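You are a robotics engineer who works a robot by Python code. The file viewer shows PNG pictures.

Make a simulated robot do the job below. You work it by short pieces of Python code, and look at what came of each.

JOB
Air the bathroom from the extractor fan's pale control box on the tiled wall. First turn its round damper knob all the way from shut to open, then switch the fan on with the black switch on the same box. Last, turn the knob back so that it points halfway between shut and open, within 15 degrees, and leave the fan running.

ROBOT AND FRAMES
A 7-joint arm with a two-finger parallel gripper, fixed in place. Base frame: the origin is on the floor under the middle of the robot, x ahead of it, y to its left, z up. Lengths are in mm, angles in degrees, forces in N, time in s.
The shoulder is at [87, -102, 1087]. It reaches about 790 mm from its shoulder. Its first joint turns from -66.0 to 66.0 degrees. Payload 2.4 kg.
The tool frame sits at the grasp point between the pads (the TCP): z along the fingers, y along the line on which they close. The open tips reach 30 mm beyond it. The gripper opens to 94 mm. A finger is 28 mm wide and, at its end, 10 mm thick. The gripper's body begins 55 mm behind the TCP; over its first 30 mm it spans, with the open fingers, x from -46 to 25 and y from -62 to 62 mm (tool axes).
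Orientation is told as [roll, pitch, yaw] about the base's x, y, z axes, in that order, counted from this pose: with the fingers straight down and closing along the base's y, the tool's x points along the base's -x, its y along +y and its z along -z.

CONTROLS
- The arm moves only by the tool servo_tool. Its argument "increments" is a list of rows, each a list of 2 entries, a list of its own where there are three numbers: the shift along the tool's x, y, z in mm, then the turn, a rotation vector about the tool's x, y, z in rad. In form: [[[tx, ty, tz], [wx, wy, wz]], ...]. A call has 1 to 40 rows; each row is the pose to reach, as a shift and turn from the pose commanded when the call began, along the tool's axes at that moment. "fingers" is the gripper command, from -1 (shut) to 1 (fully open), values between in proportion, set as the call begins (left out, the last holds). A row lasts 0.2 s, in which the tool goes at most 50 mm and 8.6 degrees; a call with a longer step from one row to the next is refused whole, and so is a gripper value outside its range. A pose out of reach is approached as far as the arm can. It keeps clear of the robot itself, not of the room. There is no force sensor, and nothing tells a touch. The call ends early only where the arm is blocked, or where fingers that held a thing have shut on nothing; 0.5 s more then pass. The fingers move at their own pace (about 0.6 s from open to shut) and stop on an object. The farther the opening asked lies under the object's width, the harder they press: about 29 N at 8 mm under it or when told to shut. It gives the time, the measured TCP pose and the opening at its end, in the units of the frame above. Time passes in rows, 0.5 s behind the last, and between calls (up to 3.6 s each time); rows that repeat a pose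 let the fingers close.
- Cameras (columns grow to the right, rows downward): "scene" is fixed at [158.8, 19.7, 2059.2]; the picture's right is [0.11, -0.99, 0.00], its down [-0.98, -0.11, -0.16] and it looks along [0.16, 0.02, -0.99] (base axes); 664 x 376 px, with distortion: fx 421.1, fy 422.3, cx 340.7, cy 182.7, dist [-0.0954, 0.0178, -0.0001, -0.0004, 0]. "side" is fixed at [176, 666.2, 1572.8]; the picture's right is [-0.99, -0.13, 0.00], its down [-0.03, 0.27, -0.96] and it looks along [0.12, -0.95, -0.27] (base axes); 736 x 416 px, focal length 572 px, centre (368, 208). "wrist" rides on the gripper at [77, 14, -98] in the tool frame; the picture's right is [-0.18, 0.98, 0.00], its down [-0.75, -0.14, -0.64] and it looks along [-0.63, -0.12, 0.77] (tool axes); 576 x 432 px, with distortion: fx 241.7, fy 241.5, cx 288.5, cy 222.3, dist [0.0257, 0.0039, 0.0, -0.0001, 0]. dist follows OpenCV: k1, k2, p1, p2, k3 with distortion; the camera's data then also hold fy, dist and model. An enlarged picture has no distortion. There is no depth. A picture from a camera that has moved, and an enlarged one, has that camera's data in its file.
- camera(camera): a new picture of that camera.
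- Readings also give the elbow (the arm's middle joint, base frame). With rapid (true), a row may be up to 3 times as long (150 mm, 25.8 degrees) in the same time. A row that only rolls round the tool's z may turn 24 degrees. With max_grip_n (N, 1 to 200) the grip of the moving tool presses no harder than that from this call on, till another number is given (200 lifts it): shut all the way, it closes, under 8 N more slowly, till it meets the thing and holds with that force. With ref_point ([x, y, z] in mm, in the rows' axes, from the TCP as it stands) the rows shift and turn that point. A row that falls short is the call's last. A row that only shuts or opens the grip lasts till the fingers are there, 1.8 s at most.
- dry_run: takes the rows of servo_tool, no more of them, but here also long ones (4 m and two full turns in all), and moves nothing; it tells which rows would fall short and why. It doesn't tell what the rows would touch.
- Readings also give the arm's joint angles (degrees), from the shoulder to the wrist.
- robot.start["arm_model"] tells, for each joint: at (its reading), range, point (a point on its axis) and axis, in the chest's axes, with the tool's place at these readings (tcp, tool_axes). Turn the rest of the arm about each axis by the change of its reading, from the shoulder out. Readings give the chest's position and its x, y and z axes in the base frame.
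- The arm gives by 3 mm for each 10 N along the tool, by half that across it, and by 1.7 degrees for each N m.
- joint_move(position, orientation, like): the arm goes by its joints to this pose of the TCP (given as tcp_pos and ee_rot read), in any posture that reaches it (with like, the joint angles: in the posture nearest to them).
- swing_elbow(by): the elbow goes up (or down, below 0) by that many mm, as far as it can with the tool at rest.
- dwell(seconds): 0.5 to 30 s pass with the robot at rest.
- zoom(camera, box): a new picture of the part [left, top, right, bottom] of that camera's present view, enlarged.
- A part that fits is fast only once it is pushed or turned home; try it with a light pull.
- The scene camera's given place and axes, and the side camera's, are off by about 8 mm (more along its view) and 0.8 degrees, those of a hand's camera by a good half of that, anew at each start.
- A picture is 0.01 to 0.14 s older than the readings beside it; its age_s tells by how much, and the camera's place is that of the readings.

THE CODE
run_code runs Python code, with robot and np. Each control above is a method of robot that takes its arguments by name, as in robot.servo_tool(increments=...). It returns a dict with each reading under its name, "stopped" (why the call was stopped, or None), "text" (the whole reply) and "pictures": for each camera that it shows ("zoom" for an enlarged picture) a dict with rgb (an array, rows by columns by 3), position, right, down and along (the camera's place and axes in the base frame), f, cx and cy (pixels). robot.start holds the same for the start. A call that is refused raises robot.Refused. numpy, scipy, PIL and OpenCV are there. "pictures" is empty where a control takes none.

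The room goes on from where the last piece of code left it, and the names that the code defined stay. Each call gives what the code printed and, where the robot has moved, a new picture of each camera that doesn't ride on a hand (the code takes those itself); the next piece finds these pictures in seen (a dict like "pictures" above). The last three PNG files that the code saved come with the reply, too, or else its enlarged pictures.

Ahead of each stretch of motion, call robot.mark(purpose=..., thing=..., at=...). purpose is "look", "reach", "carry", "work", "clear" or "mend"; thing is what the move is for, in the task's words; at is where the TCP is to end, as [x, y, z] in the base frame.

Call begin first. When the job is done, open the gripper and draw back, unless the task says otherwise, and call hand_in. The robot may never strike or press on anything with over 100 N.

Request:
begin()

```text
The code runs in /workdir/runs/start0.
time_s: 0.0
tcp_pos: [318.8, -72.2, 1285.9]
ee_rot: [0.0, 0.0, 0.0]
width: 93.7
joint angles: [49.5, -56.6, -10.4, 90.6, 0.0, 99.8, 7.1]
elbow: [61.7, -104.7, 1413.5]
chest position: [-0.1, 0.3, 1120.3]
chest axes: [[1.0, 0.0, 0.0], [0.0, 1.0, 0.0], [0.0, 0.0, 1.0]]
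at 0 s; pictures: scene, side
```

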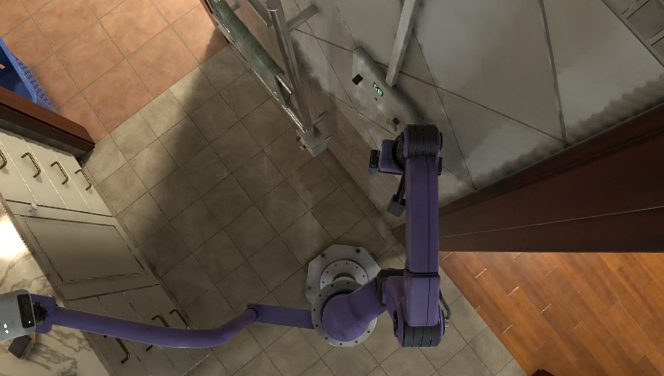

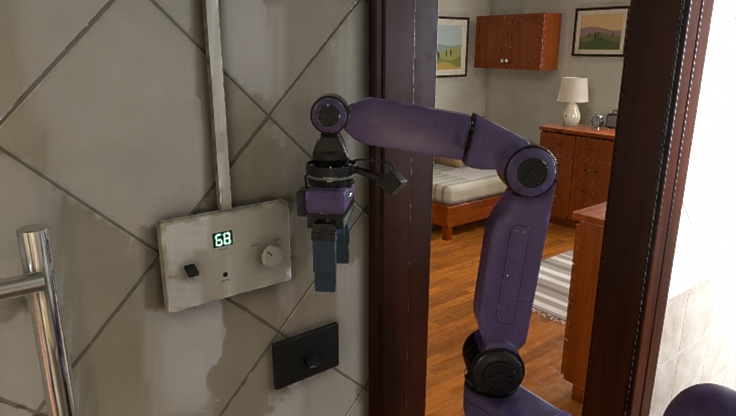

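```python
print(robot.start['text'])
print(robot.start['arm_model'])
from PIL import Image
z=robot.zoom(camera='side',box=[150,185,310,320]); print(z['text'])
z1=z['pictures']['zoom']; Image.fromarray(z1['rgb']).save('a.png')
z=robot.zoom(camera='scene',box=[335,35,445,145]); print(z['text'])
z2=z['pictures']['zoom']; Image.fromarray(z2['rgb']).save('b.png')
w=robot.camera(camera='wrist'); Image.fromarray(w['pictures']['wrist']['rgb']).save('c.png')
for p in (z1,z2,w['pictures']['wrist']): print({k:v for k,v in p.items() if k!='rgb'},p['rgb'].shape)
```

```text
time_s: 0.0
tcp_pos: [318.8, -72.2, 1285.9]
ee_rot: [0.0, 0.0, 0.0]
width: 93.7
joint angles: [49.5, -56.6, -10.4, 90.6, 0.0, 99.8, 7.1]
elbow: [61.7, -104.7, 1413.5]
chest position: [-0.1, 0.3, 1120.3]
chest axes: [[1.0, 0.0, 0.0], [0.0, 1.0, 0.0], [0.0, 0.0, 1.0]]
{'at': [49.45, -56.6, -10.43, 90.64, 0.0, 99.79, 7.14], 'range': [[-64.0, 64.0], [-129.0, 129.0], [-84.0, 118.0], [2.0, 147.0], [-164.0, 164.0], [-115.0, 115.0], [-172.0, 172.0]], 'point': [[0.0, 0.0, -113.0], [87.1, -101.8, -33.0], [87.1, -101.8, 0.0], [60.7, -105.1, 291.2], [140.3, -95.2, 331.9], [319.0, -72.7, 363.0], [319.0, -72.7, 300.0]], 'axis': [[0.0, 0.0, -1.0], [0.0, 0.0, -1.0], [-0.1244, 0.9922, 0.0], [-0.1244, 0.9922, 0.0], [0.9778, 0.1226, 0.17], [-0.1244, 0.9922, -0.0001], [0.0, -0.0001, -1.0]], 'slides': [False, False, False, False, False, False, False], 'tcp': [319.0, -72.8, 165.0], 'tool_axes': [[-1.0, -0.0001, 0.0], [-0.0001, 1.0, -0.0001], [0.0, -0.0001, -1.0]]}
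3.08 times; it has an f, cx and cy of its own
3.36 times; it has an f, cx and cy of its own
{'position': array([ 176. ,  666.2, 1572.8]), 'right': array([-0.9921, -0.1256,  0.    ]), 'down': array([-0.034 ,  0.2686, -0.9626]), 'along': array([ 0.1209, -0.955 , -0.2708]), 'f': 1761.0, 'cx': 793.2, 'cy': 70.9, 'age_s': 0.104} (416, 736, 3)
{'position': array([ 158.8,   19.7, 2059.2]), 'right': array([ 0.1065, -0.9943,  0.    ]), 'down': array([-0.9809, -0.1051, -0.1635]), 'along': array([ 0.1626,  0.0174, -0.9865]), 'f': 1412.8, 'cx': 163.3, 'cy': 502.8, 'age_s': 0.115} (377, 664, 3)
{'position': array([ 242.5,  -56.7, 1382.5]), 'right': array([1.856e-01, 9.826e-01, 8.000e-04]), 'down': array([ 0.7537, -0.1429,  0.6415]), 'along': array([ 0.6304, -0.1185, -0.7671]), 'f': 241.7, 'cx': 288.5, 'cy': 222.3, 'fy': 241.5, 'dist': array([ 0.0257,  0.0039,  0.    , -0.0001,  0.    ]), 'model': 'radial', 'age_s': 0.04} (432, 576, 3)
at 0 s; pictures: a.png, b.png, c.png
```

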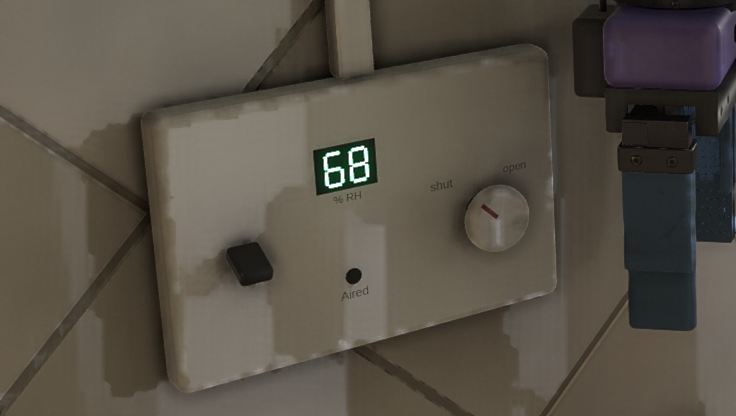

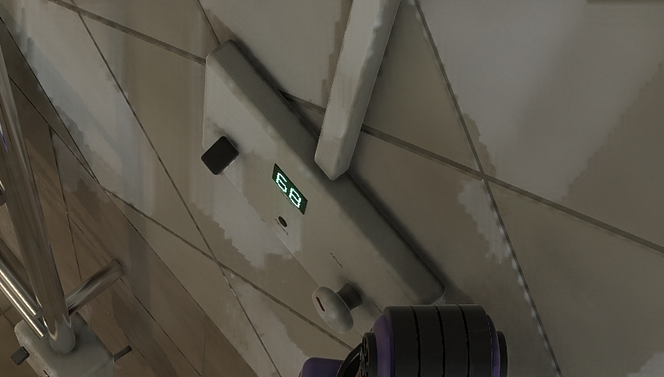

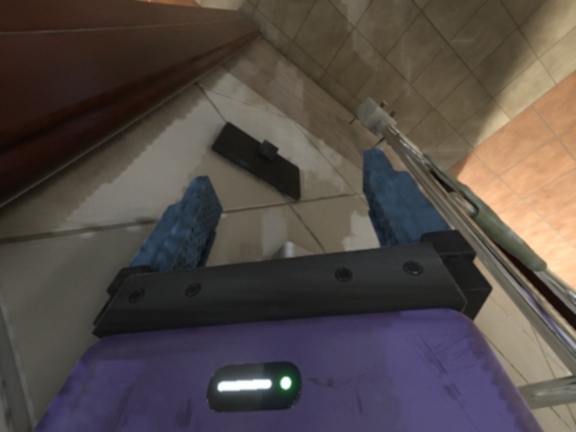

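```python
def Z(cam,box,fn=None):
    z=robot.zoom(camera=cam,box=box); p=z['pictures']['zoom']
    if fn: Image.fromarray(p['rgb']).save(fn)
    print(z['text'],{k:v for k,v in p.items() if k in('f','cx','cy')},p['rgb'].shape)
    return p
sk=Z('side',[240,230,300,278],'a.png')
ss=Z('side',[165,248,225,296],'b.png')
ck=Z('scene',[345,65,415,135],'c.png')
```

```text
8.67 times; it has an f, cx and cy of its own {'f': 4952.8, 'cx': 1217.3, 'cy': -190.7} (416, 736, 3)
8.67 times; it has an f, cx and cy of its own {'f': 4952.8, 'cx': 1867.3, 'cy': -346.7} (416, 736, 3)
5.31 times; it has an f, cx and cy of its own {'f': 2234.7, 'cx': 121.3, 'cy': 629.3} (377, 664, 3)
at 0 s; pictures: a.png, b.png, c.png
```

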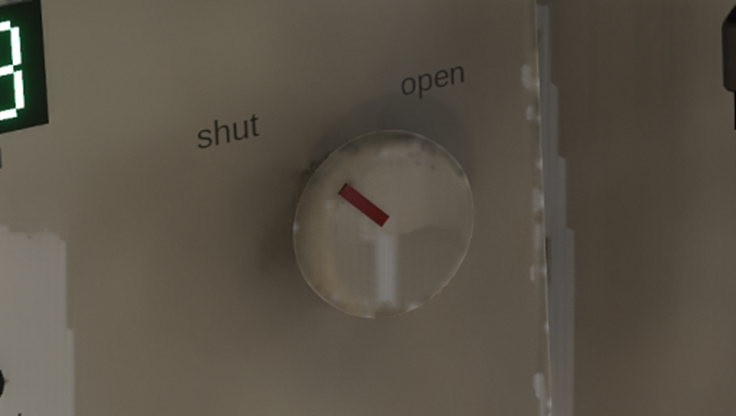

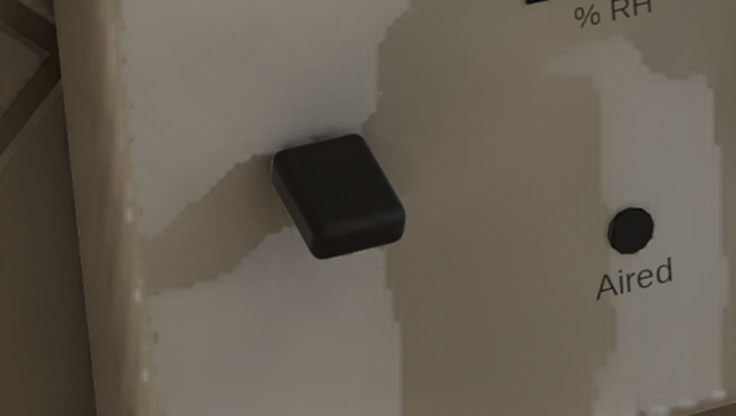

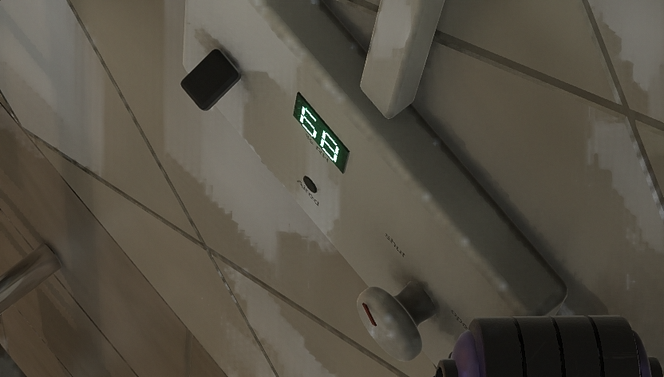

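```python
import cv2
np.set_printoptions(precision=3,suppress=True)
def ray(p,uv):
    u,v=uv
    if 'dist' in p and p['dist'] is not None:
        K=np.array([[p['f'],0,p['cx']],[0,p.get('fy',p['f']),p['cy']],[0,0,1]])
        x,y=cv2.undistortPoints(np.array([[[u,v]]],float),K,np.array(p['dist'],float))[0,0]
    else: x=(u-p['cx'])/p['f']; y=(v-p['cy'])/p['f']
    d=np.array(p['along'])+x*np.array(p['right'])+y*np.array(p['down'])
    return np.array(p['position'],float),d/np.linalg.norm(d)
def tri(*obs):
    A=np.zeros((3,3));b=np.zeros(3);R=[ray(*o) for o in obs]
    for o,d in R:
        M=np.eye(3)-np.outer(d,d);A+=M;b+=M@o
    X=np.linalg.solve(A,b)
    return X,[round(float(np.linalg.norm(np.cross(X-o,d))),1) for o,d in R]
def proj(p,X):
    d=np.array(X)-p['position']; x=d@p['right']/(d@p['along']); y=d@p['down']/(d@p['along'])
    if 'dist' in p:
        k=p['dist']; r2=x*x+y*y; s=1+k[0]*r2+k[1]*r2*r2
        x,y=x*s+2*k[2]*x*y+k[3]*(r2+2*x*x), y*s+k[2]*(r2+2*y*y)+2*k[3]*x*y
    return np.array([p['cx']+p['f']*x,p['cy']+p.get('fy',p['f'])*y])
P={}
for n,a,b in [('led',(ss,(631,230.5)),(ck,(310,184.5))),
 ('dTL',(z1,(313,150)),(ck,(298,92))),('dTR',(z1,(374.5,138)),(ck,(350,151))),('dBR',(z1,(377.5,181)),(ck,(343,174))),('dBL',(z1,(316.5,195)),(ck,(293,116))),
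 ('mo',(sk,(343,188)),(ck,(364,304))),('mi',(sk,(386,222)),(ck,(375,325))),
 ('shut',(sk,(228,131)),(ck,(395,245))),('aired',(ss,(634,279)),(ck,(308,193))),
 ('swtipL',(ss,(313,238)),(ck,(181,83))),('swtipR',(ss,(403,215)),(ck,(205,110))),
 ('swbaseL',(ss,(273,152)),(ck,(217,47))),('swbaseR',(ss,(360,133)),(ck,(242,75))),
 ('bTL',(z1,(148,121)),(z2,(207,59))),
 ]:
    P[n],e=tri(a,b); print(n,P[n],e)
Z('scene',[380,108,410,134],'a.png');Z('scene',[345,66,375,92],'b.png');g=Z('side',[290,200,370,300],'c.png')
```

```text
led [ 457.028  -17.919 1279.553] [1.5, 1.5]
dTL [ 466.414   -7.873 1340.18 ] [1.2, 1.2]
dTR [ 446.998  -27.371 1340.116] [1.5, 1.5]
dBR [ 446.523  -26.919 1320.624] [1.3, 1.3]
dBL [ 466.203   -7.691 1320.107] [1.0, 1.0]
mo [ 404.708  -39.434 1306.801] [1.7, 1.7]
mi [ 399.752  -44.547 1299.507] [1.9, 1.9]
shut [ 425.512  -47.836 1312.335] [1.6, 1.6]
aired [ 456.938  -17.845 1271.454] [1.4, 1.4]
swtipL [ 483.879   32.743 1297.539] [1.0, 1.0]
swtipR [ 474.44    23.111 1297.719] [1.0, 1.0]
swbaseL [ 494.823   21.109 1305.889] [1.3, 1.3]
swbaseR [ 485.618   11.253 1305.453] [1.1, 1.1]
bTL [ 513.106   34.81  1363.417] [1.5, 1.5]
14.32 times; it has an f, cx and cy of its own {'f': 6029.8, 'cx': -449.6, 'cy': 1073.2} (377, 664, 3)
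14.27 times; it has an f, cx and cy of its own {'f': 6009.4, 'cx': 53.8, 'cy': 1673.4} (377, 664, 3)
4.16 times; it has an f, cx and cy of its own {'f': 2377.3, 'cx': 526.1, 'cy': 33.3} (416, 736, 3)
at 0 s; pictures: a.png, b.png, c.png
```

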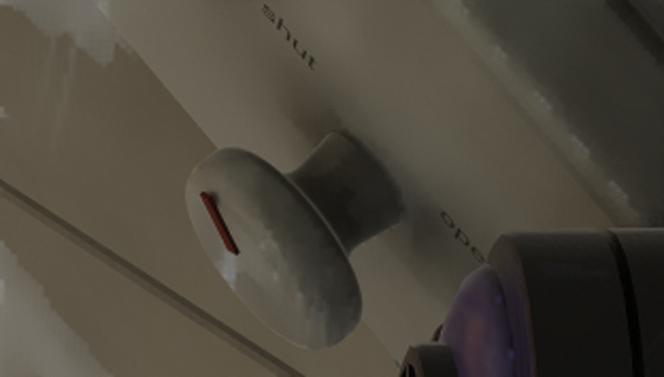

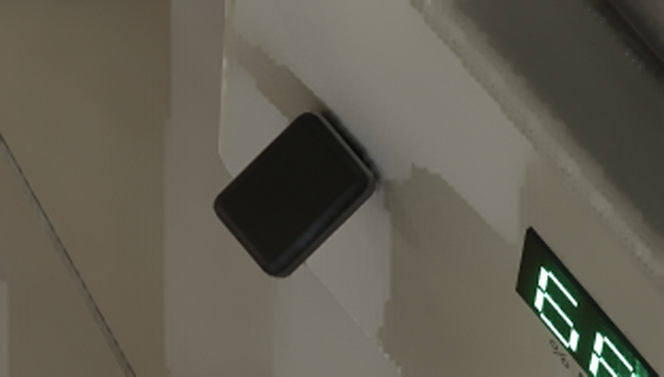

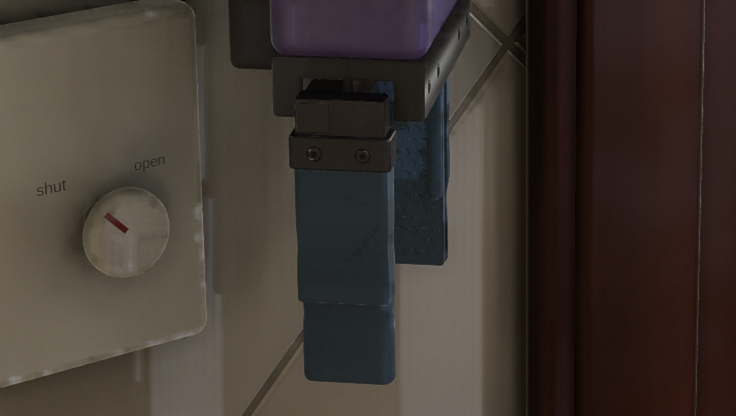

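```python
for X in ([332.8,-15.3,1255.9],[304.8,-15.3,1255.9],[304.8,-119,1255.9],[332.8,-119,1255.9]): print(X,proj(g,X))
def onplane(p,uv,P0,n):
    o,d=ray(p,uv); return o+d*((P0-o)@n)/(d@n)
# wall direction from horizontal edges
def hdir(p,a,b):
    _,d1=ray(p,a);_,d2=ray(p,b);n=np.cross(d1,d2);h=np.cross(n,[0,0,1]);h/=np.linalg.norm(h);return np.degrees(np.arctan2(h[1],h[0]))
print(hdir(z1,(190,391),(550,294)), hdir(z2,(236,42),(444,287)), hdir(ck,(298,92),(350,151)))
n_in=np.array([1,-1,0])/2**.5; u=np.array([-1,-1,0])/2**.5; up=np.array([0,0,1.])
P0=np.mean([P[k] for k in('led','shut','aired')],0)
for k in P: d=P[k]-P0; print(k,round(d@u,1),round(d@up,1),round(-d@n_in,1))
for k,uv,h in [('shut',(228,131),0),('open',(433,80),0),('kc',(383.5,224),17),('kl',(293,230),17),('kr',(474,215),17),('kt',(390,130),17),('kb',(375,318),17)]:
    X=onplane(sk,uv,P0-n_in*h,n_in); d=X-P0; print(k,X,round(d@u,1),round(d@up,1))
g2=Z('side',[0,0,736,416],'a.png');g3=Z('scene',[200,0,520,260],'b.png')
```

```text
[332.8, -15.3, 1255.9] [305.975 400.356]
[304.8, -15.3, 1255.9] [392.776 405.016]
[304.8, -119, 1255.9] [444.661 283.984]
[332.8, -119, 1255.9] [367.713 280.343]
44.261757049114266 44.20676342323128 45.53246678675145
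led -14.5 -8.2 -0.4
dTL -28.2 52.4 0.1
dTR -0.7 52.3 -0.0
dBR -0.7 32.8 0.6
dBL -28.2 32.3 0.3
mo 37.7 19.0 21.4
mi 44.8 11.7 21.3
shut 29.0 24.6 0.7
aired -14.5 -16.3 -0.3
swtipL -69.3 9.8 16.4
swtipR -55.8 9.9 16.3
swbaseL -68.8 18.1 0.5
swbaseR -55.3 17.7 -0.0
bTL -91.4 75.6 -2.8
shut [ 424.616  -49.744 1311.266] 30.9 23.5
open [ 398.601  -75.759 1312.098] 67.7 24.3
kc [ 400.095  -50.223 1296.566] 48.6 8.8
kl [ 411.272  -39.046 1299.186] 32.8 11.4
kr [ 388.609  -61.709 1294.384] 64.9 6.6
kt [ 398.721  -51.596 1311.932] 50.6 24.2
kb [ 401.729  -48.589 1281.167] 46.3 -6.6
1.00 times; it has an f, cx and cy of its own {'f': 571.5, 'cx': 368.0, 'cy': 208.0} (416, 736, 3)
1.41 times; it has an f, cx and cy of its own {'f': 593.0, 'cx': 302.9, 'cy': 265.7} (377, 664, 3)
at 0 s; pictures: a.png, b.png
```

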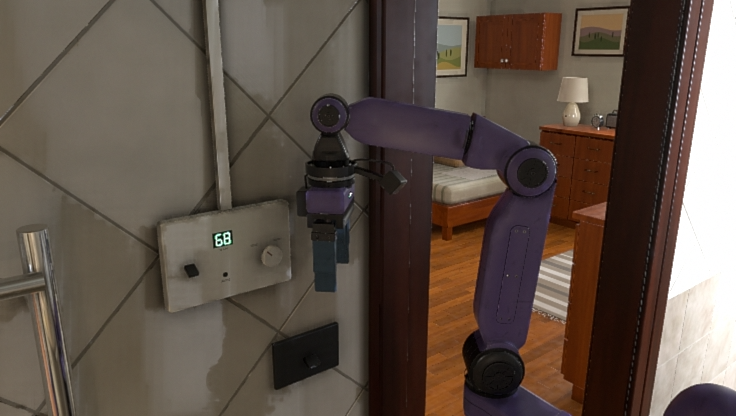

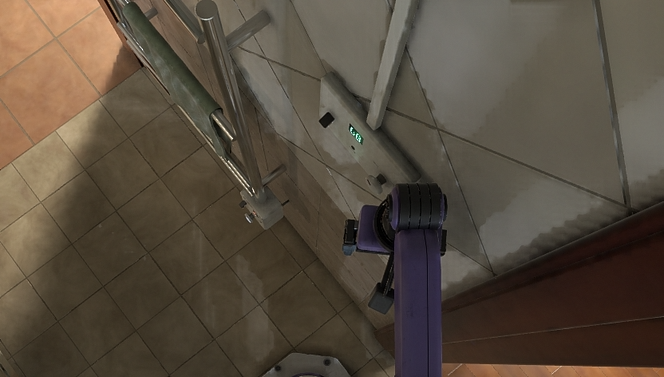

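```python
from scipy.spatial.transform import Rotation as Rot, Slerp
from scipy.optimize import least_squares
AM=robot.start['arm_model']; CH=np.array([-0.1,0.3,1120.3])
R0=np.diag([-1.,1,-1])
def R_of(e): return Rot.from_euler('xyz',e,degrees=True).as_matrix()@R0
def e_of(R): return Rot.from_matrix(R@R0.T).as_euler('xyz',degrees=True)
def fk(q):
    R=np.eye(3);t=np.zeros(3);pts=[]
    for i in range(7):
        p=np.array(AM['point'][i]);a=np.array(AM['axis'][i]);a=a/np.linalg.norm(a)
        pts.append(R@p+t+CH)
        Ri=Rot.from_rotvec(a*np.radians(q[i]-AM['at'][i])).as_matrix()
        t=R@(p-Ri@p)+t;R=R@Ri
    return R@np.array(AM['tcp'])+t+CH,R@np.array(AM['tool_axes']).T,pts
lo,hi=np.array(AM['range']).T
def ik(p,R,q0):
    def f(q):
        a,b,_=fk(q);return np.r_[a-p,300*Rot.from_matrix(b@R.T).as_rotvec(),0.02*(q-q0)]
    r=least_squares(f,np.clip(q0,lo+.01,hi-.01),bounds=(lo,hi));return r.x,np.linalg.norm(r.fun[:6])
yaw=np.radians(-45.3)
n_in=np.array([np.cos(yaw),np.sin(yaw),0]); u=np.cross(n_in,up)
def Rw(roll):  # roll 0: tool x down; + = clockwise seen facing the wall
    x=-up; z=n_in; y=np.cross(z,x)
    return np.c_[x,y,z]@Rot.from_euler('z',roll,degrees=True).as_matrix()
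print({k:v for k,v in robot.start.items() if k not in('pictures','text','arm_model')})
K=np.array([400.,-49,1292])
q0=np.array(AM['at']); p0=np.array(robot.start['tcp_pos']); Rs=R_of(robot.start['ee_rot'])
for r0 in (-135,-90,-45,0,45,135):
    Rt=Rw(r0); pt=K-n_in*75; q=q0.copy()
    sl=Slerp([0,1],Rot.from_matrix([Rs,Rt]))
    for s in np.linspace(0,1,15): q,e=ik(p0+(pt-p0)*s,sl(s).as_matrix(),q)
    print(r0,'turn',round(np.degrees(Rot.from_matrix(Rs.T@Rt).magnitude())),q.round(),round(e,2),fk(q)[2][3].round())
    q,e=ik(K-n_in*20,Rt,q); print('    ',q.round(),round(e,2),fk(q)[2][3].round())
```

```text
{'stopped': None, 'time_s': 0.0, 'tcp_pos': [318.8, -72.2, 1285.9], 'ee_rot': [0.0, 0.0, 0.0], 'width': 93.7, 'joint angles': [49.5, -56.6, -10.4, 90.6, 0.0, 99.8, 7.1], 'elbow': [61.7, -104.7, 1413.5], 'chest position': [-0.1, 0.3, 1120.3], 'chest axes': [[1.0, 0.0, 0.0], [0.0, 1.0, 0.0], [0.0, 0.0, 1.0]]}
-135 turn 120 [ 27. -93.  -9. 131. -78. 109. -11.] 0.0 [ 112.  -77. 1412.]
     [ 34. -87.  -8. 131. -86.  97. -13.] 0.0 [ 101.  -87. 1412.]
-90 turn 98 [ 22. -89. -11. 133. -78. 109.  34.] 0.0 [ 112.  -77. 1411.]
     [ 30. -83. -10. 132. -86.  97.  32.] 0.0 [ 101.  -87. 1412.]
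-45 turn 90 [ 15. -82. -14. 136. -78. 108.  78.] 0.0 [ 110.  -78. 1409.]
     [ 24. -76. -13. 135. -86.  96.  77.] 0.0 [  97.  -86. 1410.]
0 turn 99 [  3. -66. -21. 140. -80. 106. 121.] 0.0 [  99.  -76. 1402.]
     [ 12. -62. -19. 139. -88.  94. 120.] 0.0 [  87.  -80. 1405.]
45 turn 120 [-18. -34. -30. 146. -87.  97. 161.] 0.0 [  52.  -55. 1386.]
     [ -6. -32. -26. 144. -93.  85. 163.] 0.0 [  51.  -50. 1393.]
135 turn 180 [  -8.  -51.  -26.  144.  -83.  103. -107.] 0.0 [  79.  -69. 1394.]
     [   3.  -48.  -23.  142.  -90.   90. -106.] 0.0 [  71.  -69. 1399.]
at 0 s; pictures: none, as the robot has not moved
```

```python
cmd={'p':p0.copy(),'R':Rs.copy()}
def rows_of(poses):
    return [[(cmd['R'].T@(p-cmd['p'])).tolist(),Rot.from_matrix(cmd['R'].T@R).as_rotvec().tolist()] for p,R in poses]
def ease(n):
    s=np.linspace(0,1,n+1)[1:]; return s*s*(3-2*s)
def seg(pa,Ra,pb,Rb,n,via=None):
    sl=Slerp([0,1],Rot.from_matrix([Ra,Rb])); via=(pa+pb)/2 if via is None else via
    return [((1-s)**2*pa+2*s*(1-s)*via+s*s*pb,sl(s).as_matrix()) for s in ease(n)]
def go(poses,**k):
    global last
    r=robot.servo_tool(increments=rows_of(poses),**k); last=r
    print(r['text'],'| stopped:',r['stopped'])
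    cmd['p'],cmd['R']=poses[-1][0].copy(),poses[-1][1].copy()
    print('err',np.array(r['tcp_pos'])-cmd['p'],np.degrees(Rot.from_matrix(cmd['R'].T@R_of(r['ee_rot'])).as_rotvec()))
    return r
hand=np.array([[x,y,z] for x in(-14,14) for y in(-57,57) for z in(30,)]+[[x,y,z] for x in(-46,25) for y in(-62,62) for z in(-55,-85)]+[[x,y,z] for x in(60,100) for y in(-10,40) for z in(-80,-120)],float)
for r0 in(-90,-70,-50):
    pt=K-n_in*62
    path=seg(p0,Rs,pt,Rw(r0),18,via=(p0+pt)/2-n_in*25)
    print(r0,[int(max((p+hand@R.T-P0)@n_in)) for p,R in [(p0,Rs)]+path])
    more=[(K-n_in*19,Rw(r0))]+[(K-n_in*19,Rw(r0+a)) for a in range(10,111,10)]
    print(robot.dry_run(increments=rows_of(path+more))['text'])
```

```text
-90 [18, 16, 13, 6, -1, -10, -12, -14, -17, -20, -24, -28, -33, -37, -41, -44, -47, -49, -49]
every row is in reach
-70 [18, 16, 12, 6, -1, -11, -13, -15, -18, -22, -26, -30, -34, -38, -42, -45, -47, -49, -49]
every row is in reach
-50 [18, 16, 12, 6, -2, -12, -14, -17, -20, -24, -27, -31, -35, -39, -42, -45, -47, -49, -49]
would fall short: row 30 (row 30: joint 4, 7 at its end (1 is at the shoulder); short by 0.0 mm and 5.0 degrees; another posture of the arm reaches the last pose)
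at 0 s; pictures: scene, side
```

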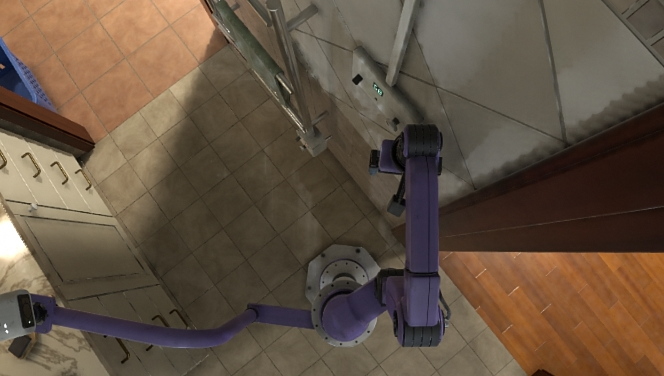

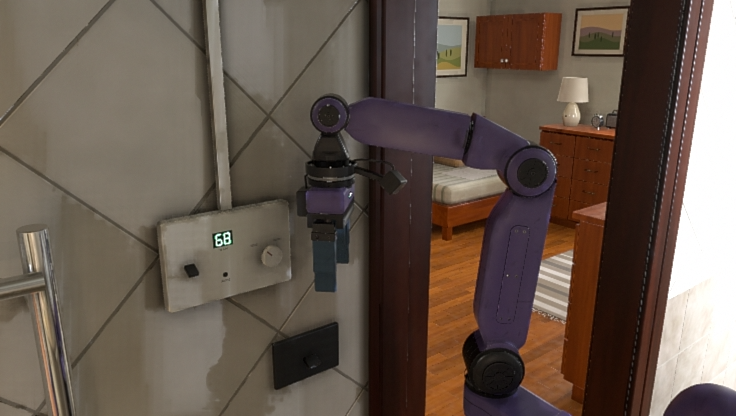

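```python
pt=K-n_in*64
path=seg(p0,Rs,pt,Rw(-90),18,via=(p0+pt)/2-n_in*30)
fing=np.array([[x,y,z] for x in(-14,0,14) for y in(-57,-45,-30,30,45,57) for z in(30,15,0,-20,-40)],float)
dk=[min(np.linalg.norm(p+fing@R.T-K,axis=1)) for p,R in path]; print(np.round(dk))
assert min(dk)>35
robot.mark(purpose='reach',thing='round damper knob',at=(K-n_in*19).tolist())
r=go(path,fingers=0.2)
def W(fn=None,s=2):
    p=robot.camera(camera='wrist')['pictures']['wrist']
    if fn: Image.fromarray(p['rgb']).resize((576*s,432*s),Image.LANCZOS).save(fn)
    return p
w1=W('a.png')
s1=Z('side',[230,205,360,305],'b.png'); c1=Z('scene',[340,95,430,175],'c.png')
```

```text
[68. 69. 71. 73. 71. 66. 60. 53. 46. 41. 37. 36. 37. 40. 43. 44. 45. 45.]
time_s: 4.0
tcp_pos: [355.4, -5.6, 1290.5]
ee_rot: [-90.0, -0.2, 44.8]
width: 55.9
joint angles: [20.8, -84.4, -12.5, 134.5, -79.9, 106.0, 33.5]
elbow: [108.8, -83.5, 1412.5]
joints allow a turn about the tool's z of: [140.0, -200.0]
chest position: [-0.1, 0.3, 1120.3]
chest axes: [[1.0, 0.0, 0.0], [0.0, 1.0, 0.0], [0.0, 0.0, 1.0]] | stopped: None
err [ 0.417 -2.091 -1.5  ] [-0.  -0.1  0.2]
4.16 times; it has an f, cx and cy of its own {'f': 2377.3, 'cx': 671.7, 'cy': 12.5} (416, 736, 3)
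4.68 times; it has an f, cx and cy of its own {'f': 1969.9, 'cx': 122.9, 'cy': 412.5} (377, 664, 3)
at 4 s; pictures: scene, side, a.png, b.png, c.png
```

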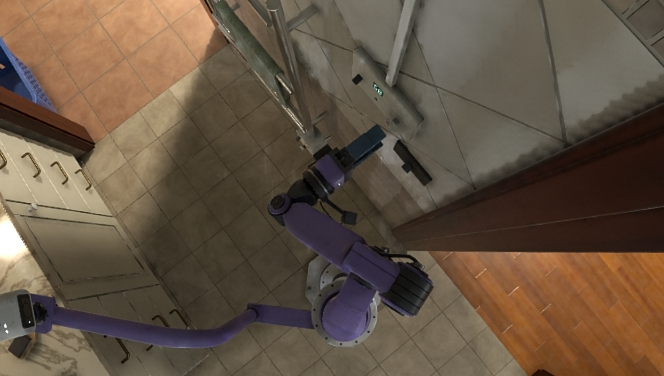

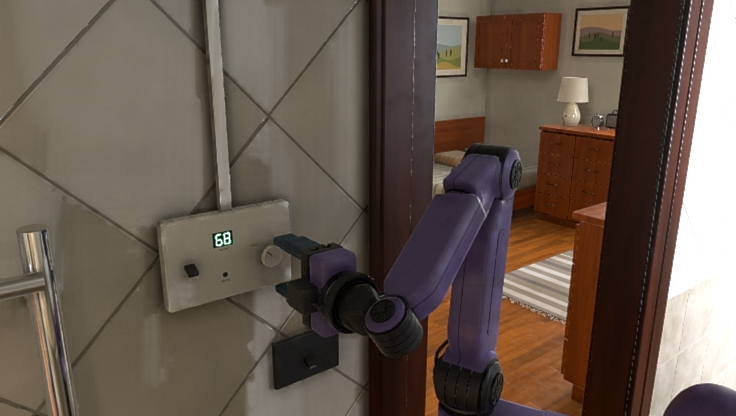

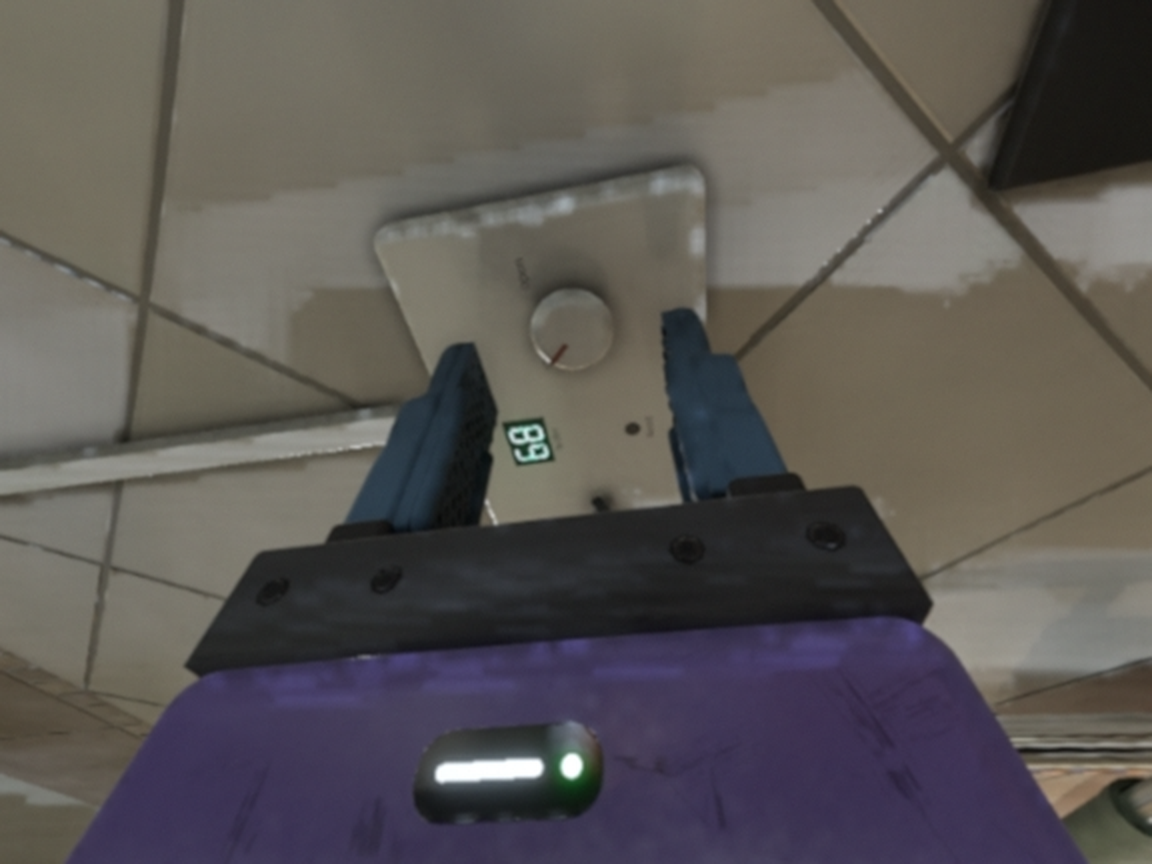

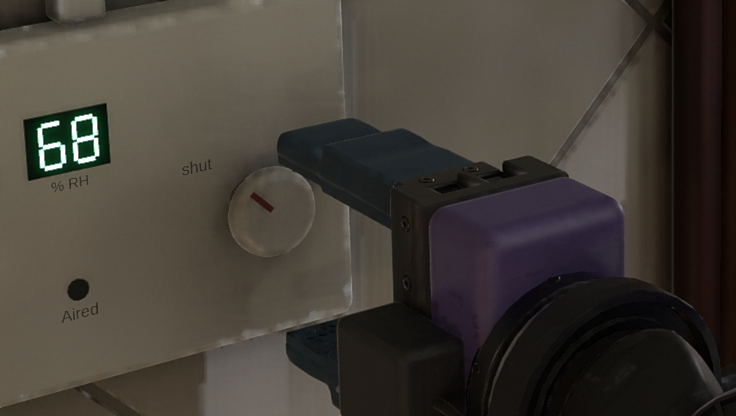

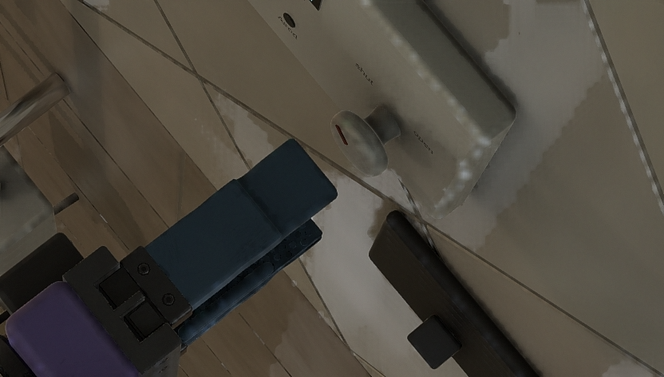

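```python
pm=np.array(last['tcp_pos']);Rm=R_of(last['ee_rot'])
print(Rm)
for t in ([-14,-38,30],[14,-38,30],[-14,-28,30],[14,-28,30],[14,28,30],[-14,28,30],[14,38,30]):
    X=pm+Rm@np.array(t); print(t,'side',proj(s1,X),'scene',proj(c1,X),'wrist',2*proj(w1,X)+.5)
wz=Z('wrist',[215,115,365,245],'a.png')
s2=Z('side',[245,225,315,295],'b.png'); c2=Z('scene',[362,108,412,148],'c.png')
```

```text
[[-0.71   0.002  0.705]
 [-0.705  0.002 -0.71 ]
 [-0.003 -1.    -0.   ]]
[-14, -38, 30] side [279.099 154.423] scene [281.197 152.584] wrist [473.088 421.755]
[14, -38, 30] side [356.95  137.193] scene [327.671 207.784] wrist [442.529 347.39 ]
[-14, -28, 30] side [280.424 184.572] scene [279.104 160.059] wrist [502.18  417.362]
[14, -28, 30] side [357.972 166.752] scene [324.968 214.579] wrist [475.085 341.875]
[14, 28, 30] side [363.565 328.51 ] scene [311.035 249.604] wrist [667.438 308.69 ]
[-14, 28, 30] side [287.669 349.474] scene [268.312 198.6  ] wrist [673.174 391.388]
[14, 38, 30] side [364.541 356.739] scene [308.742 255.366] wrist [703.947 302.273]
3.36 times; it has an f, cx and cy of its own {'f': 812.3, 'cx': 282.9, 'cy': 358.9} (435, 576, 3)
5.94 times; it has an f, cx and cy of its own {'f': 3396.2, 'cx': 891.0, 'cy': -101.0} (416, 736, 3)
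9.35 times; it has an f, cx and cy of its own {'f': 3935.4, 'cx': -102.7, 'cy': 700.0} (377, 664, 3)
at 4 s; pictures: a.png, b.png, c.png
```

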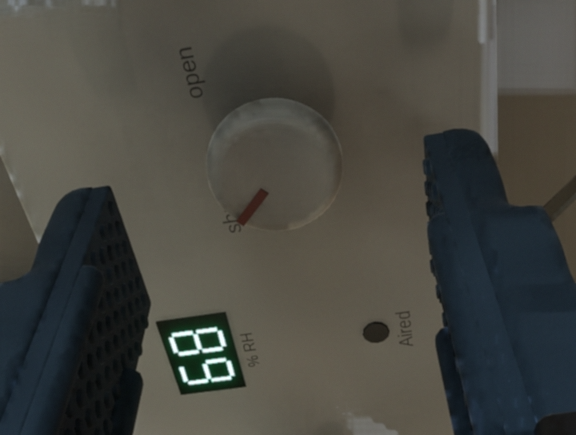

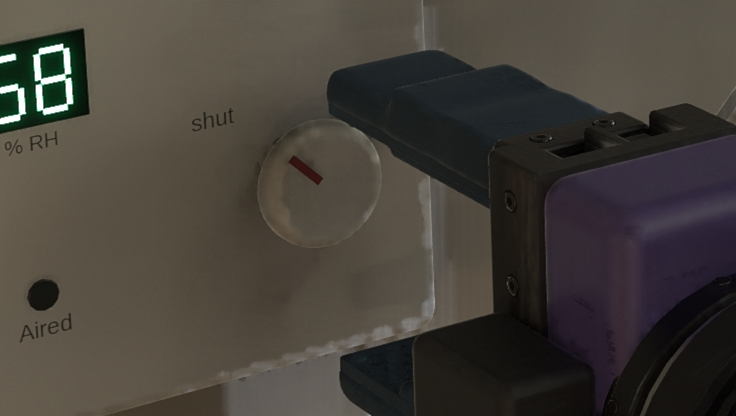

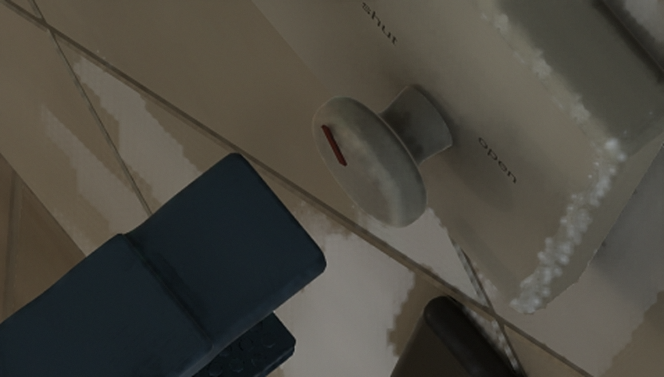

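```python
def corr(obs):
    a=[];b=[]
    for p,uv,X in obs:
        o,d=ray(p,uv); t=X-o; a.append(d); b.append(t/np.linalg.norm(t))
    a=np.mean(a,0);b=np.mean(b,0);a/=np.linalg.norm(a);b/=np.linalg.norm(b)
    return Rot.from_rotvec(np.cross(a,b)).as_matrix()
T=lambda t: pm+Rm@np.array(t,float)
Cs=corr([(s1,(277,135.5),T([-14,-38,30])),(s1,(355,118),T([14,-38,30]))])
Cc=corr([(c2,(235,149),T([-14,-38,30])),(c2,(329,265),T([14,-38,30]))])
print([proj(wz,T(t)) for t in([14,-28,30],[14,28,30],[-14,-28,30],[-14,28,30])])
Cw=corr([(wz,(110,184),T([14,-28,30])),(wz,(424,134),T([14,28,30]))])
def fix(p,C):
    q=dict(p)
    for k in('right','down','along'): q[k]=C@p[k]
    return q
S=lambda p,uv:(fix(p,Cs),uv); C=lambda p,uv:(fix(p,Cc),uv); Wc=lambda p,uv:(fix(p,Cw),uv)
Q={}
for n,obs in dict(
 kc=[S(s2,(319.5,183.5)),C(c2,(369.5,161.5)),Wc(wz,(274.5,163.5))],
 mi=[S(s2,(320.5,181)),C(c2,(344,164)),Wc(wz,(265,191))],
 mo=[S(s2,(291,159)),C(c2,(325,126)),Wc(wz,(239.5,222))],
 led=[S(ss,(631,230.5)),C(ck,(310,184.5)),Wc(wz,(376,332))],
 opn=[S(sk,(433,80)),C(c2,(497,161)),Wc(wz,(192,72))],
 shut=[S(sk,(228,131)),C(c2,(379,22))],
 dTR=[S(z1,(374.5,138)),C(ck,(350,151)),Wc(wz,(156.5,322))],
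 dBR=[S(z1,(377.5,181)),C(ck,(343,174)),Wc(wz,(226,312))],
 dBL=[S(z1,(316.5,195)),C(ck,(293,116)),Wc(wz,(246,387))],
 dTL=[S(z1,(313,150)),C(ck,(298,92)),Wc(wz,(182,394))],
 swtipL=[S(ss,(313,238)),C(ck,(181,83))],swtipR=[S(ss,(403,215)),C(ck,(205,110))],
 swbaseL=[S(ss,(273,152)),C(ck,(217,47))],swbaseR=[S(ss,(360,133)),C(ck,(242,75))]).items():
    X,e=tri(*obs);Q[n]=X; print(n,X,e,'tool',Rm.T@(X-pm),'fixed only',Rm.T@(tri(*obs[:2])[0]-pm))
print(hdir(fix(z1,Cs),(190,391),(550,294)), hdir(fix(z2,Cc),(236,42),(444,287)))
```

```text
[array([111.221, 185.713]), array([433.598, 130.16 ]), array([156.43 , 312.285]), array([443.466, 268.685])]
kc [ 398.516  -46.404 1291.519] [0.2, 0.4, 0.5] tool [-1.846 -1.012 59.334] fixed only [-2.11  -0.998 59.123]
mi [ 396.642  -40.776 1294.228] [0.2, 0.2, 0.0] tool [-4.491 -3.712 54.02 ] fixed only [-4.484 -3.699 54.032]
mo [ 401.825  -36.159 1301.106] [0.2, 0.5, 0.4] tool [-11.446 -10.566  54.396] fixed only [-11.706 -10.669  54.117]
led [ 453.496  -14.109 1274.944] [0.8, 0.3, 0.9] tool [-63.556  15.778  75.159] fixed only [-63.861  16.484  75.106]
opn [ 396.703  -69.66  1306.91 ] [0.6, 0.1, 0.7] tool [ 15.774 -16.465  74.559] fixed only [ 15.982 -17.065  74.398]
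shut [ 422.562  -44.101 1306.751] [0.2, 0.2] tool [-20.584 -16.18   74.644] fixed only [-20.584 -16.18   74.644]
dTR [ 444.378  -24.504 1333.853] [0.4, 0.8, 0.7] tool [-49.966 -43.179  76.11 ] fixed only [-50.293 -43.928  75.303]
dBR [ 443.75   -24.043 1314.434] [0.4, 0.8, 0.8] tool [-49.778 -23.76   75.341] fixed only [-50.201 -24.482  74.485]
dBL [ 463.235   -4.673 1314.547] [0.4, 0.9, 1.0] tool [-77.253 -23.778  75.327] fixed only [-77.744 -24.039  74.557]
dTL [ 463.823   -5.25  1334.032] [0.4, 1.1, 1.1] tool [-77.332 -43.262  76.15 ] fixed only [-77.844 -44.065  74.998]
swtipL [ 480.423   36.975 1292.696] [0.4, 0.4] tool [-118.719   -1.781   57.885] fixed only [-118.719   -1.781   57.885]
swtipR [ 471.034   27.292 1292.787] [0.4, 0.4] tool [-105.235   -1.919   58.14 ] fixed only [-105.235   -1.919   58.14 ]
swbaseL [ 491.439   25.26  1300.877] [0.0, 0.0] tool [-118.31    -9.964   73.96 ] fixed only [-118.31    -9.964   73.96 ]
swbaseR [ 482.281   15.355 1300.355] [0.2, 0.2] tool [-104.83    -9.489   74.536] fixed only [-104.83    -9.489   74.536]
43.81104893061734 44.30490470486477
at 4 s; pictures: none, as the robot has not moved
```

```python
off=cmd['p']-pm     # commanded minus measured
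K=Q['kc'].copy()
G=K-n_in*20.5+off
robot.mark(purpose='reach',thing='round damper knob',at=(K-n_in*20.5).tolist())
r=go(seg(cmd['p'],cmd['R'],G,Rw(-90),5))
assert r['stopped'] is None
d=R_of(r['ee_rot']).T@(K-np.array(r['tcp_pos'])); print('knob in tool',d)
if np.hypot(d[0],d[1])<2.5:
    r=go([(G,Rw(-90))],fingers=-1,max_grip_n=12)
wz2=Z('wrist',[215,125,365,255],'a.png')
s3=Z('side',[230,215,320,295],'b.png'); c3=Z('scene',[362,103,422,148],'c.png')
```

```text
time_s: 5.4
tcp_pos: [385.3, -30.3, 1292.9]
ee_rot: [-89.9, -0.2, 44.7]
width: 55.9
joint angles: [25.8, -79.4, -11.7, 133.5, -85.3, 97.6, 32.3]
elbow: [101.3, -84.1, 1410.8]
joints allow a turn about the tool's z of: [140.0, -200.0]
chest position: [-0.1, 0.3, 1120.3]
chest axes: [[1.0, 0.0, 0.0], [0.0, 1.0, 0.0], [0.0, 0.0, 1.0]] | stopped: None
err [ 1.621 -0.559 -0.119] [-0.1 -0.   0.2]
knob in tool [ 1.938  1.338 20.745]
time_s: 7.3
tcp_pos: [384.4, -30.3, 1293.3]
ee_rot: [-89.9, 0.0, 44.8]
width: 29.9
joint angles: [25.8, -79.4, -11.8, 133.3, -85.3, 97.5, 31.9]
elbow: [102.5, -84.1, 1409.5]
joints allow a turn about the tool's z of: [140.0, -200.0]
chest position: [-0.1, 0.3, 1120.3]
chest axes: [[1.0, 0.0, 0.0], [0.0, 1.0, 0.0], [0.0, 0.0, 1.0]] | stopped: None
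err [ 0.721 -0.559  0.281] [-0.1 -0.1 -0. ]
3.36 times; it has an f, cx and cy of its own {'f': 811.3, 'cx': 282.8, 'cy': 325.3} (435, 576, 3)
5.20 times; it has an f, cx and cy of its own {'f': 2971.7, 'cx': 851.6, 'cy': -36.4} (416, 736, 3)
8.30 times; it has an f, cx and cy of its own {'f': 3494.7, 'cx': -96.2, 'cy': 663.7} (377, 664, 3)
at 7 s; pictures: scene, side, a.png, b.png, c.png
```

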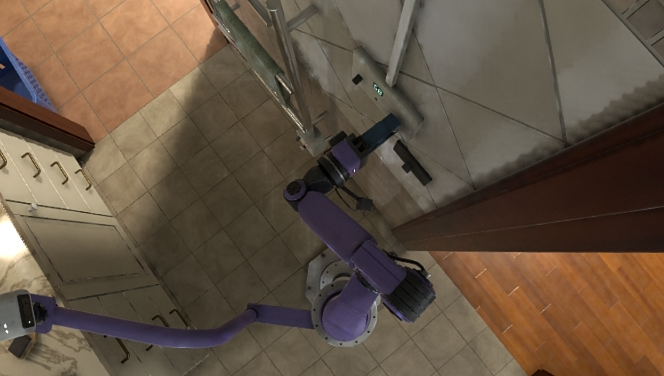

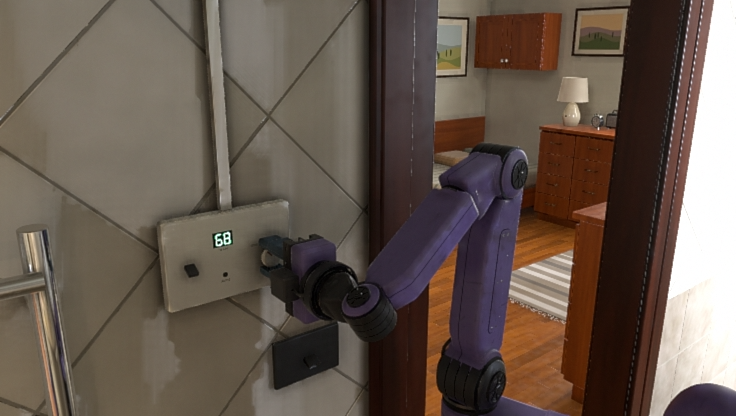

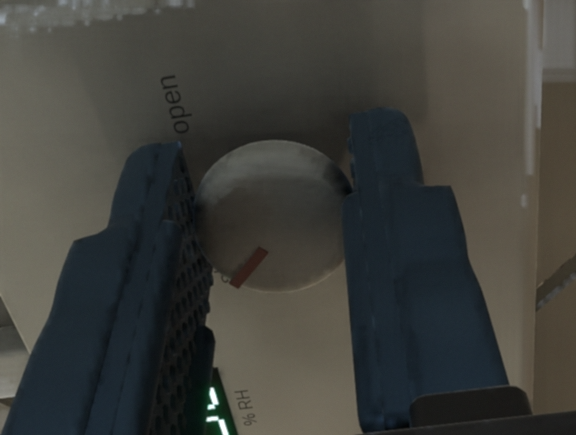

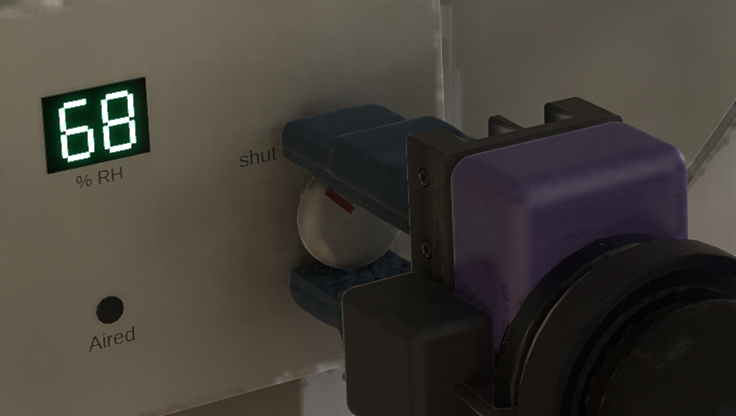

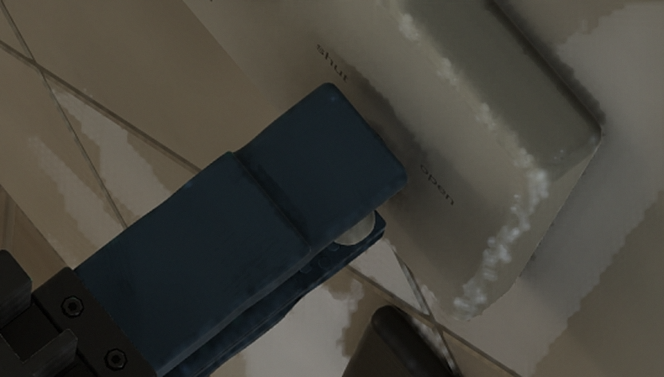

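```python
def in_tool(p,uv,zt):
    pm_=np.array(last['tcp_pos']);Rm_=R_of(last['ee_rot'])
    Cw_=Rm_@Rm.T@Cw@Rm@Rm_.T
    X=onplane(fix(p,Cw_),uv,pm_+Rm_[:,2]*zt,Rm_[:,2]); return Rm_.T@(X-pm_)
kc=in_tool(wz2,(274,215.5),20.7); print('centre',kc)
a=in_tool(wz2,(264,250),15.5);b=in_tool(wz2,(234,285),15.7);print(a,b,np.degrees(np.arctan2(*(b-a)[1::-1])))
assert np.hypot(kc[0],kc[1])<3
c=np.array([kc[0],kc[1],0])*0.7
ax=G+Rw(-90)@c
path=[(ax-Rw(-90+95*s)@c,Rw(-90+95*s)) for s in ease(14)]
robot.mark(purpose='work',thing='round damper knob',at=(K-n_in*20.5).tolist())
try: r=go(path)
except robot.Refused as e:
    print(e); path=[(ax-Rw(-90+95*s)@c,Rw(-90+95*s)) for s in ease(17)]; r=go(path)
wz3=Z('wrist',[215,125,365,255],'a.png')
s4=Z('side',[170,205,320,305],'b.png'); c4=Z('scene',[362,103,422,148],'c.png')
```

```text
centre [ 4.245  1.58  20.7  ]
[ 1.109 -0.699 15.5  ] [-5.252 -7.276 15.7  ] -134.04206194291726
Traceback (most recent call last):
  File "code11", line 7, in <module>
    assert np.hypot(kc[0],kc[1])<3
           ^^^^^^^^^^^^^^^^^^^^^^^
AssertionError
at 7 s; pictures: none, as the robot has not moved
```

```python
pm2=np.array(last['tcp_pos']);Rm2=R_of(last['ee_rot'])
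tl,e1=tri(S(s3,(281,122)),C(c3,(332,80))); tr,e2=tri(S(s3,(377,102)),C(c3,(410,181)))
print(Rm2.T@(tl-pm2),e1,Rm2.T@(tr-pm2),e2)
mid=(tl+tr)/2
print('knob rel tool by tips',Rm2.T@(K-mid)+np.array([0,-25,30]))
print('wrist tips',[proj(wz2,pm2+Rm2@np.array(t)) for t in([14,-15,30],[14,15,30])])
# size-based depth
for p,l,rr,t,b in[(wz,(206,168),(343,160),(274,97),(275,230)),(wz2,(195,220),(353,211),(274,139.5),(274,292))]:
    print(np.arccos(ray(p,l)[1]@ray(p,rr)[1]),np.arccos(ray(p,t)[1]@ray(p,b)[1]),np.linalg.norm(K-p['position']))
X,e=tri(Wc(wz2,(274,215.5)),S(s2,(319.5,183.5)),C(c2,(369.5,161.5)));print(Rm2.T@(X-pm2),e)
X,e=tri(Wc(wz2,(264,250)),S(s2,(320.5,181)),C(c2,(344,164)));print(Rm2.T@(X-pm2),e)
print(Rm2.T@(wz2['position']-pm2),Rm.T@(wz['position']-pm))
c5=Z('scene',[380,108,410,134],'a.png')
```

```text
[-12.489 -23.496  31.182] [0.2, 0.2] [ 15.64  -23.393  30.062] [0.6, 0.6]
knob rel tool by tips [-0.245  0.188 20.754]
wrist tips [array([174.665, 153.379]), array([346.494, 124.009])]
0.16391276077317554 0.15451635921051074 175.9264075211606
0.19269771955045506 0.18410830818771995 140.93068572134428
[ 1.872  1.763 21.927] [1.4, 0.5, 1.2]
[-0.764 -0.778 16.67 ] [0.9, 0.2, 0.8]
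[ 76.353  15.969 -97.075] [ 75.346  14.137 -98.026]
14.32 times; it has an f, cx and cy of its own {'f': 6029.8, 'cx': -449.6, 'cy': 1073.2} (377, 664, 3)
at 7 s; pictures: a.png
```

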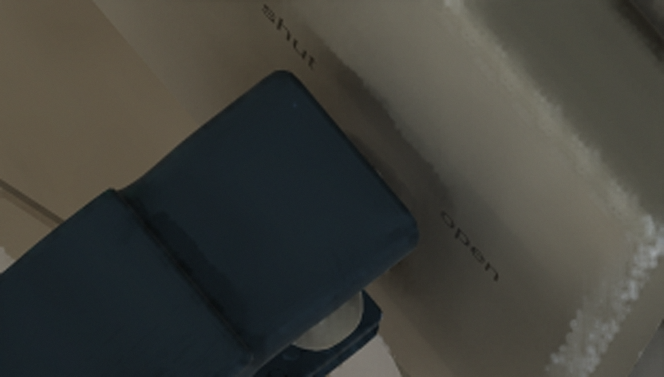

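```python
robot.mark(purpose='work',thing='round damper knob',at=G.tolist())
r=go([(G,Rw(-90+95*s)) for s in ease(14)])
wz3=Z('wrist',[215,125,365,255],'a.png')
s4=Z('side',[170,205,320,305],'b.png'); c4=Z('scene',[372,106,412,138],'c.png')
```

```text
time_s: 10.3
tcp_pos: [384.2, -30.5, 1293.3]
ee_rot: [90.0, -85.5, -135.3]
width: 30.0
joint angles: [21.3, -74.2, -14.0, 135.3, -85.7, 97.0, 126.0]
elbow: [98.0, -83.2, 1410.8]
joints allow a turn about the tool's z of: [40.0, -300.0]
chest position: [-0.1, 0.3, 1120.3]
chest axes: [[1.0, 0.0, 0.0], [0.0, 1.0, 0.0], [0.0, 0.0, 1.0]] | stopped: None
err [ 0.521 -0.759  0.281] [ 0.  -0.  -0.5]
3.36 times; it has an f, cx and cy of its own {'f': 811.3, 'cx': 282.8, 'cy': 325.3} (435, 576, 3)
4.16 times; it has an f, cx and cy of its own {'f': 2377.3, 'cx': 879.7, 'cy': 12.5} (416, 736, 3)
11.67 times; it has an f, cx and cy of its own {'f': 4913.8, 'cx': -269.5, 'cy': 897.9} (377, 664, 3)
at 10 s; pictures: scene, side, a.png, b.png, c.png
```

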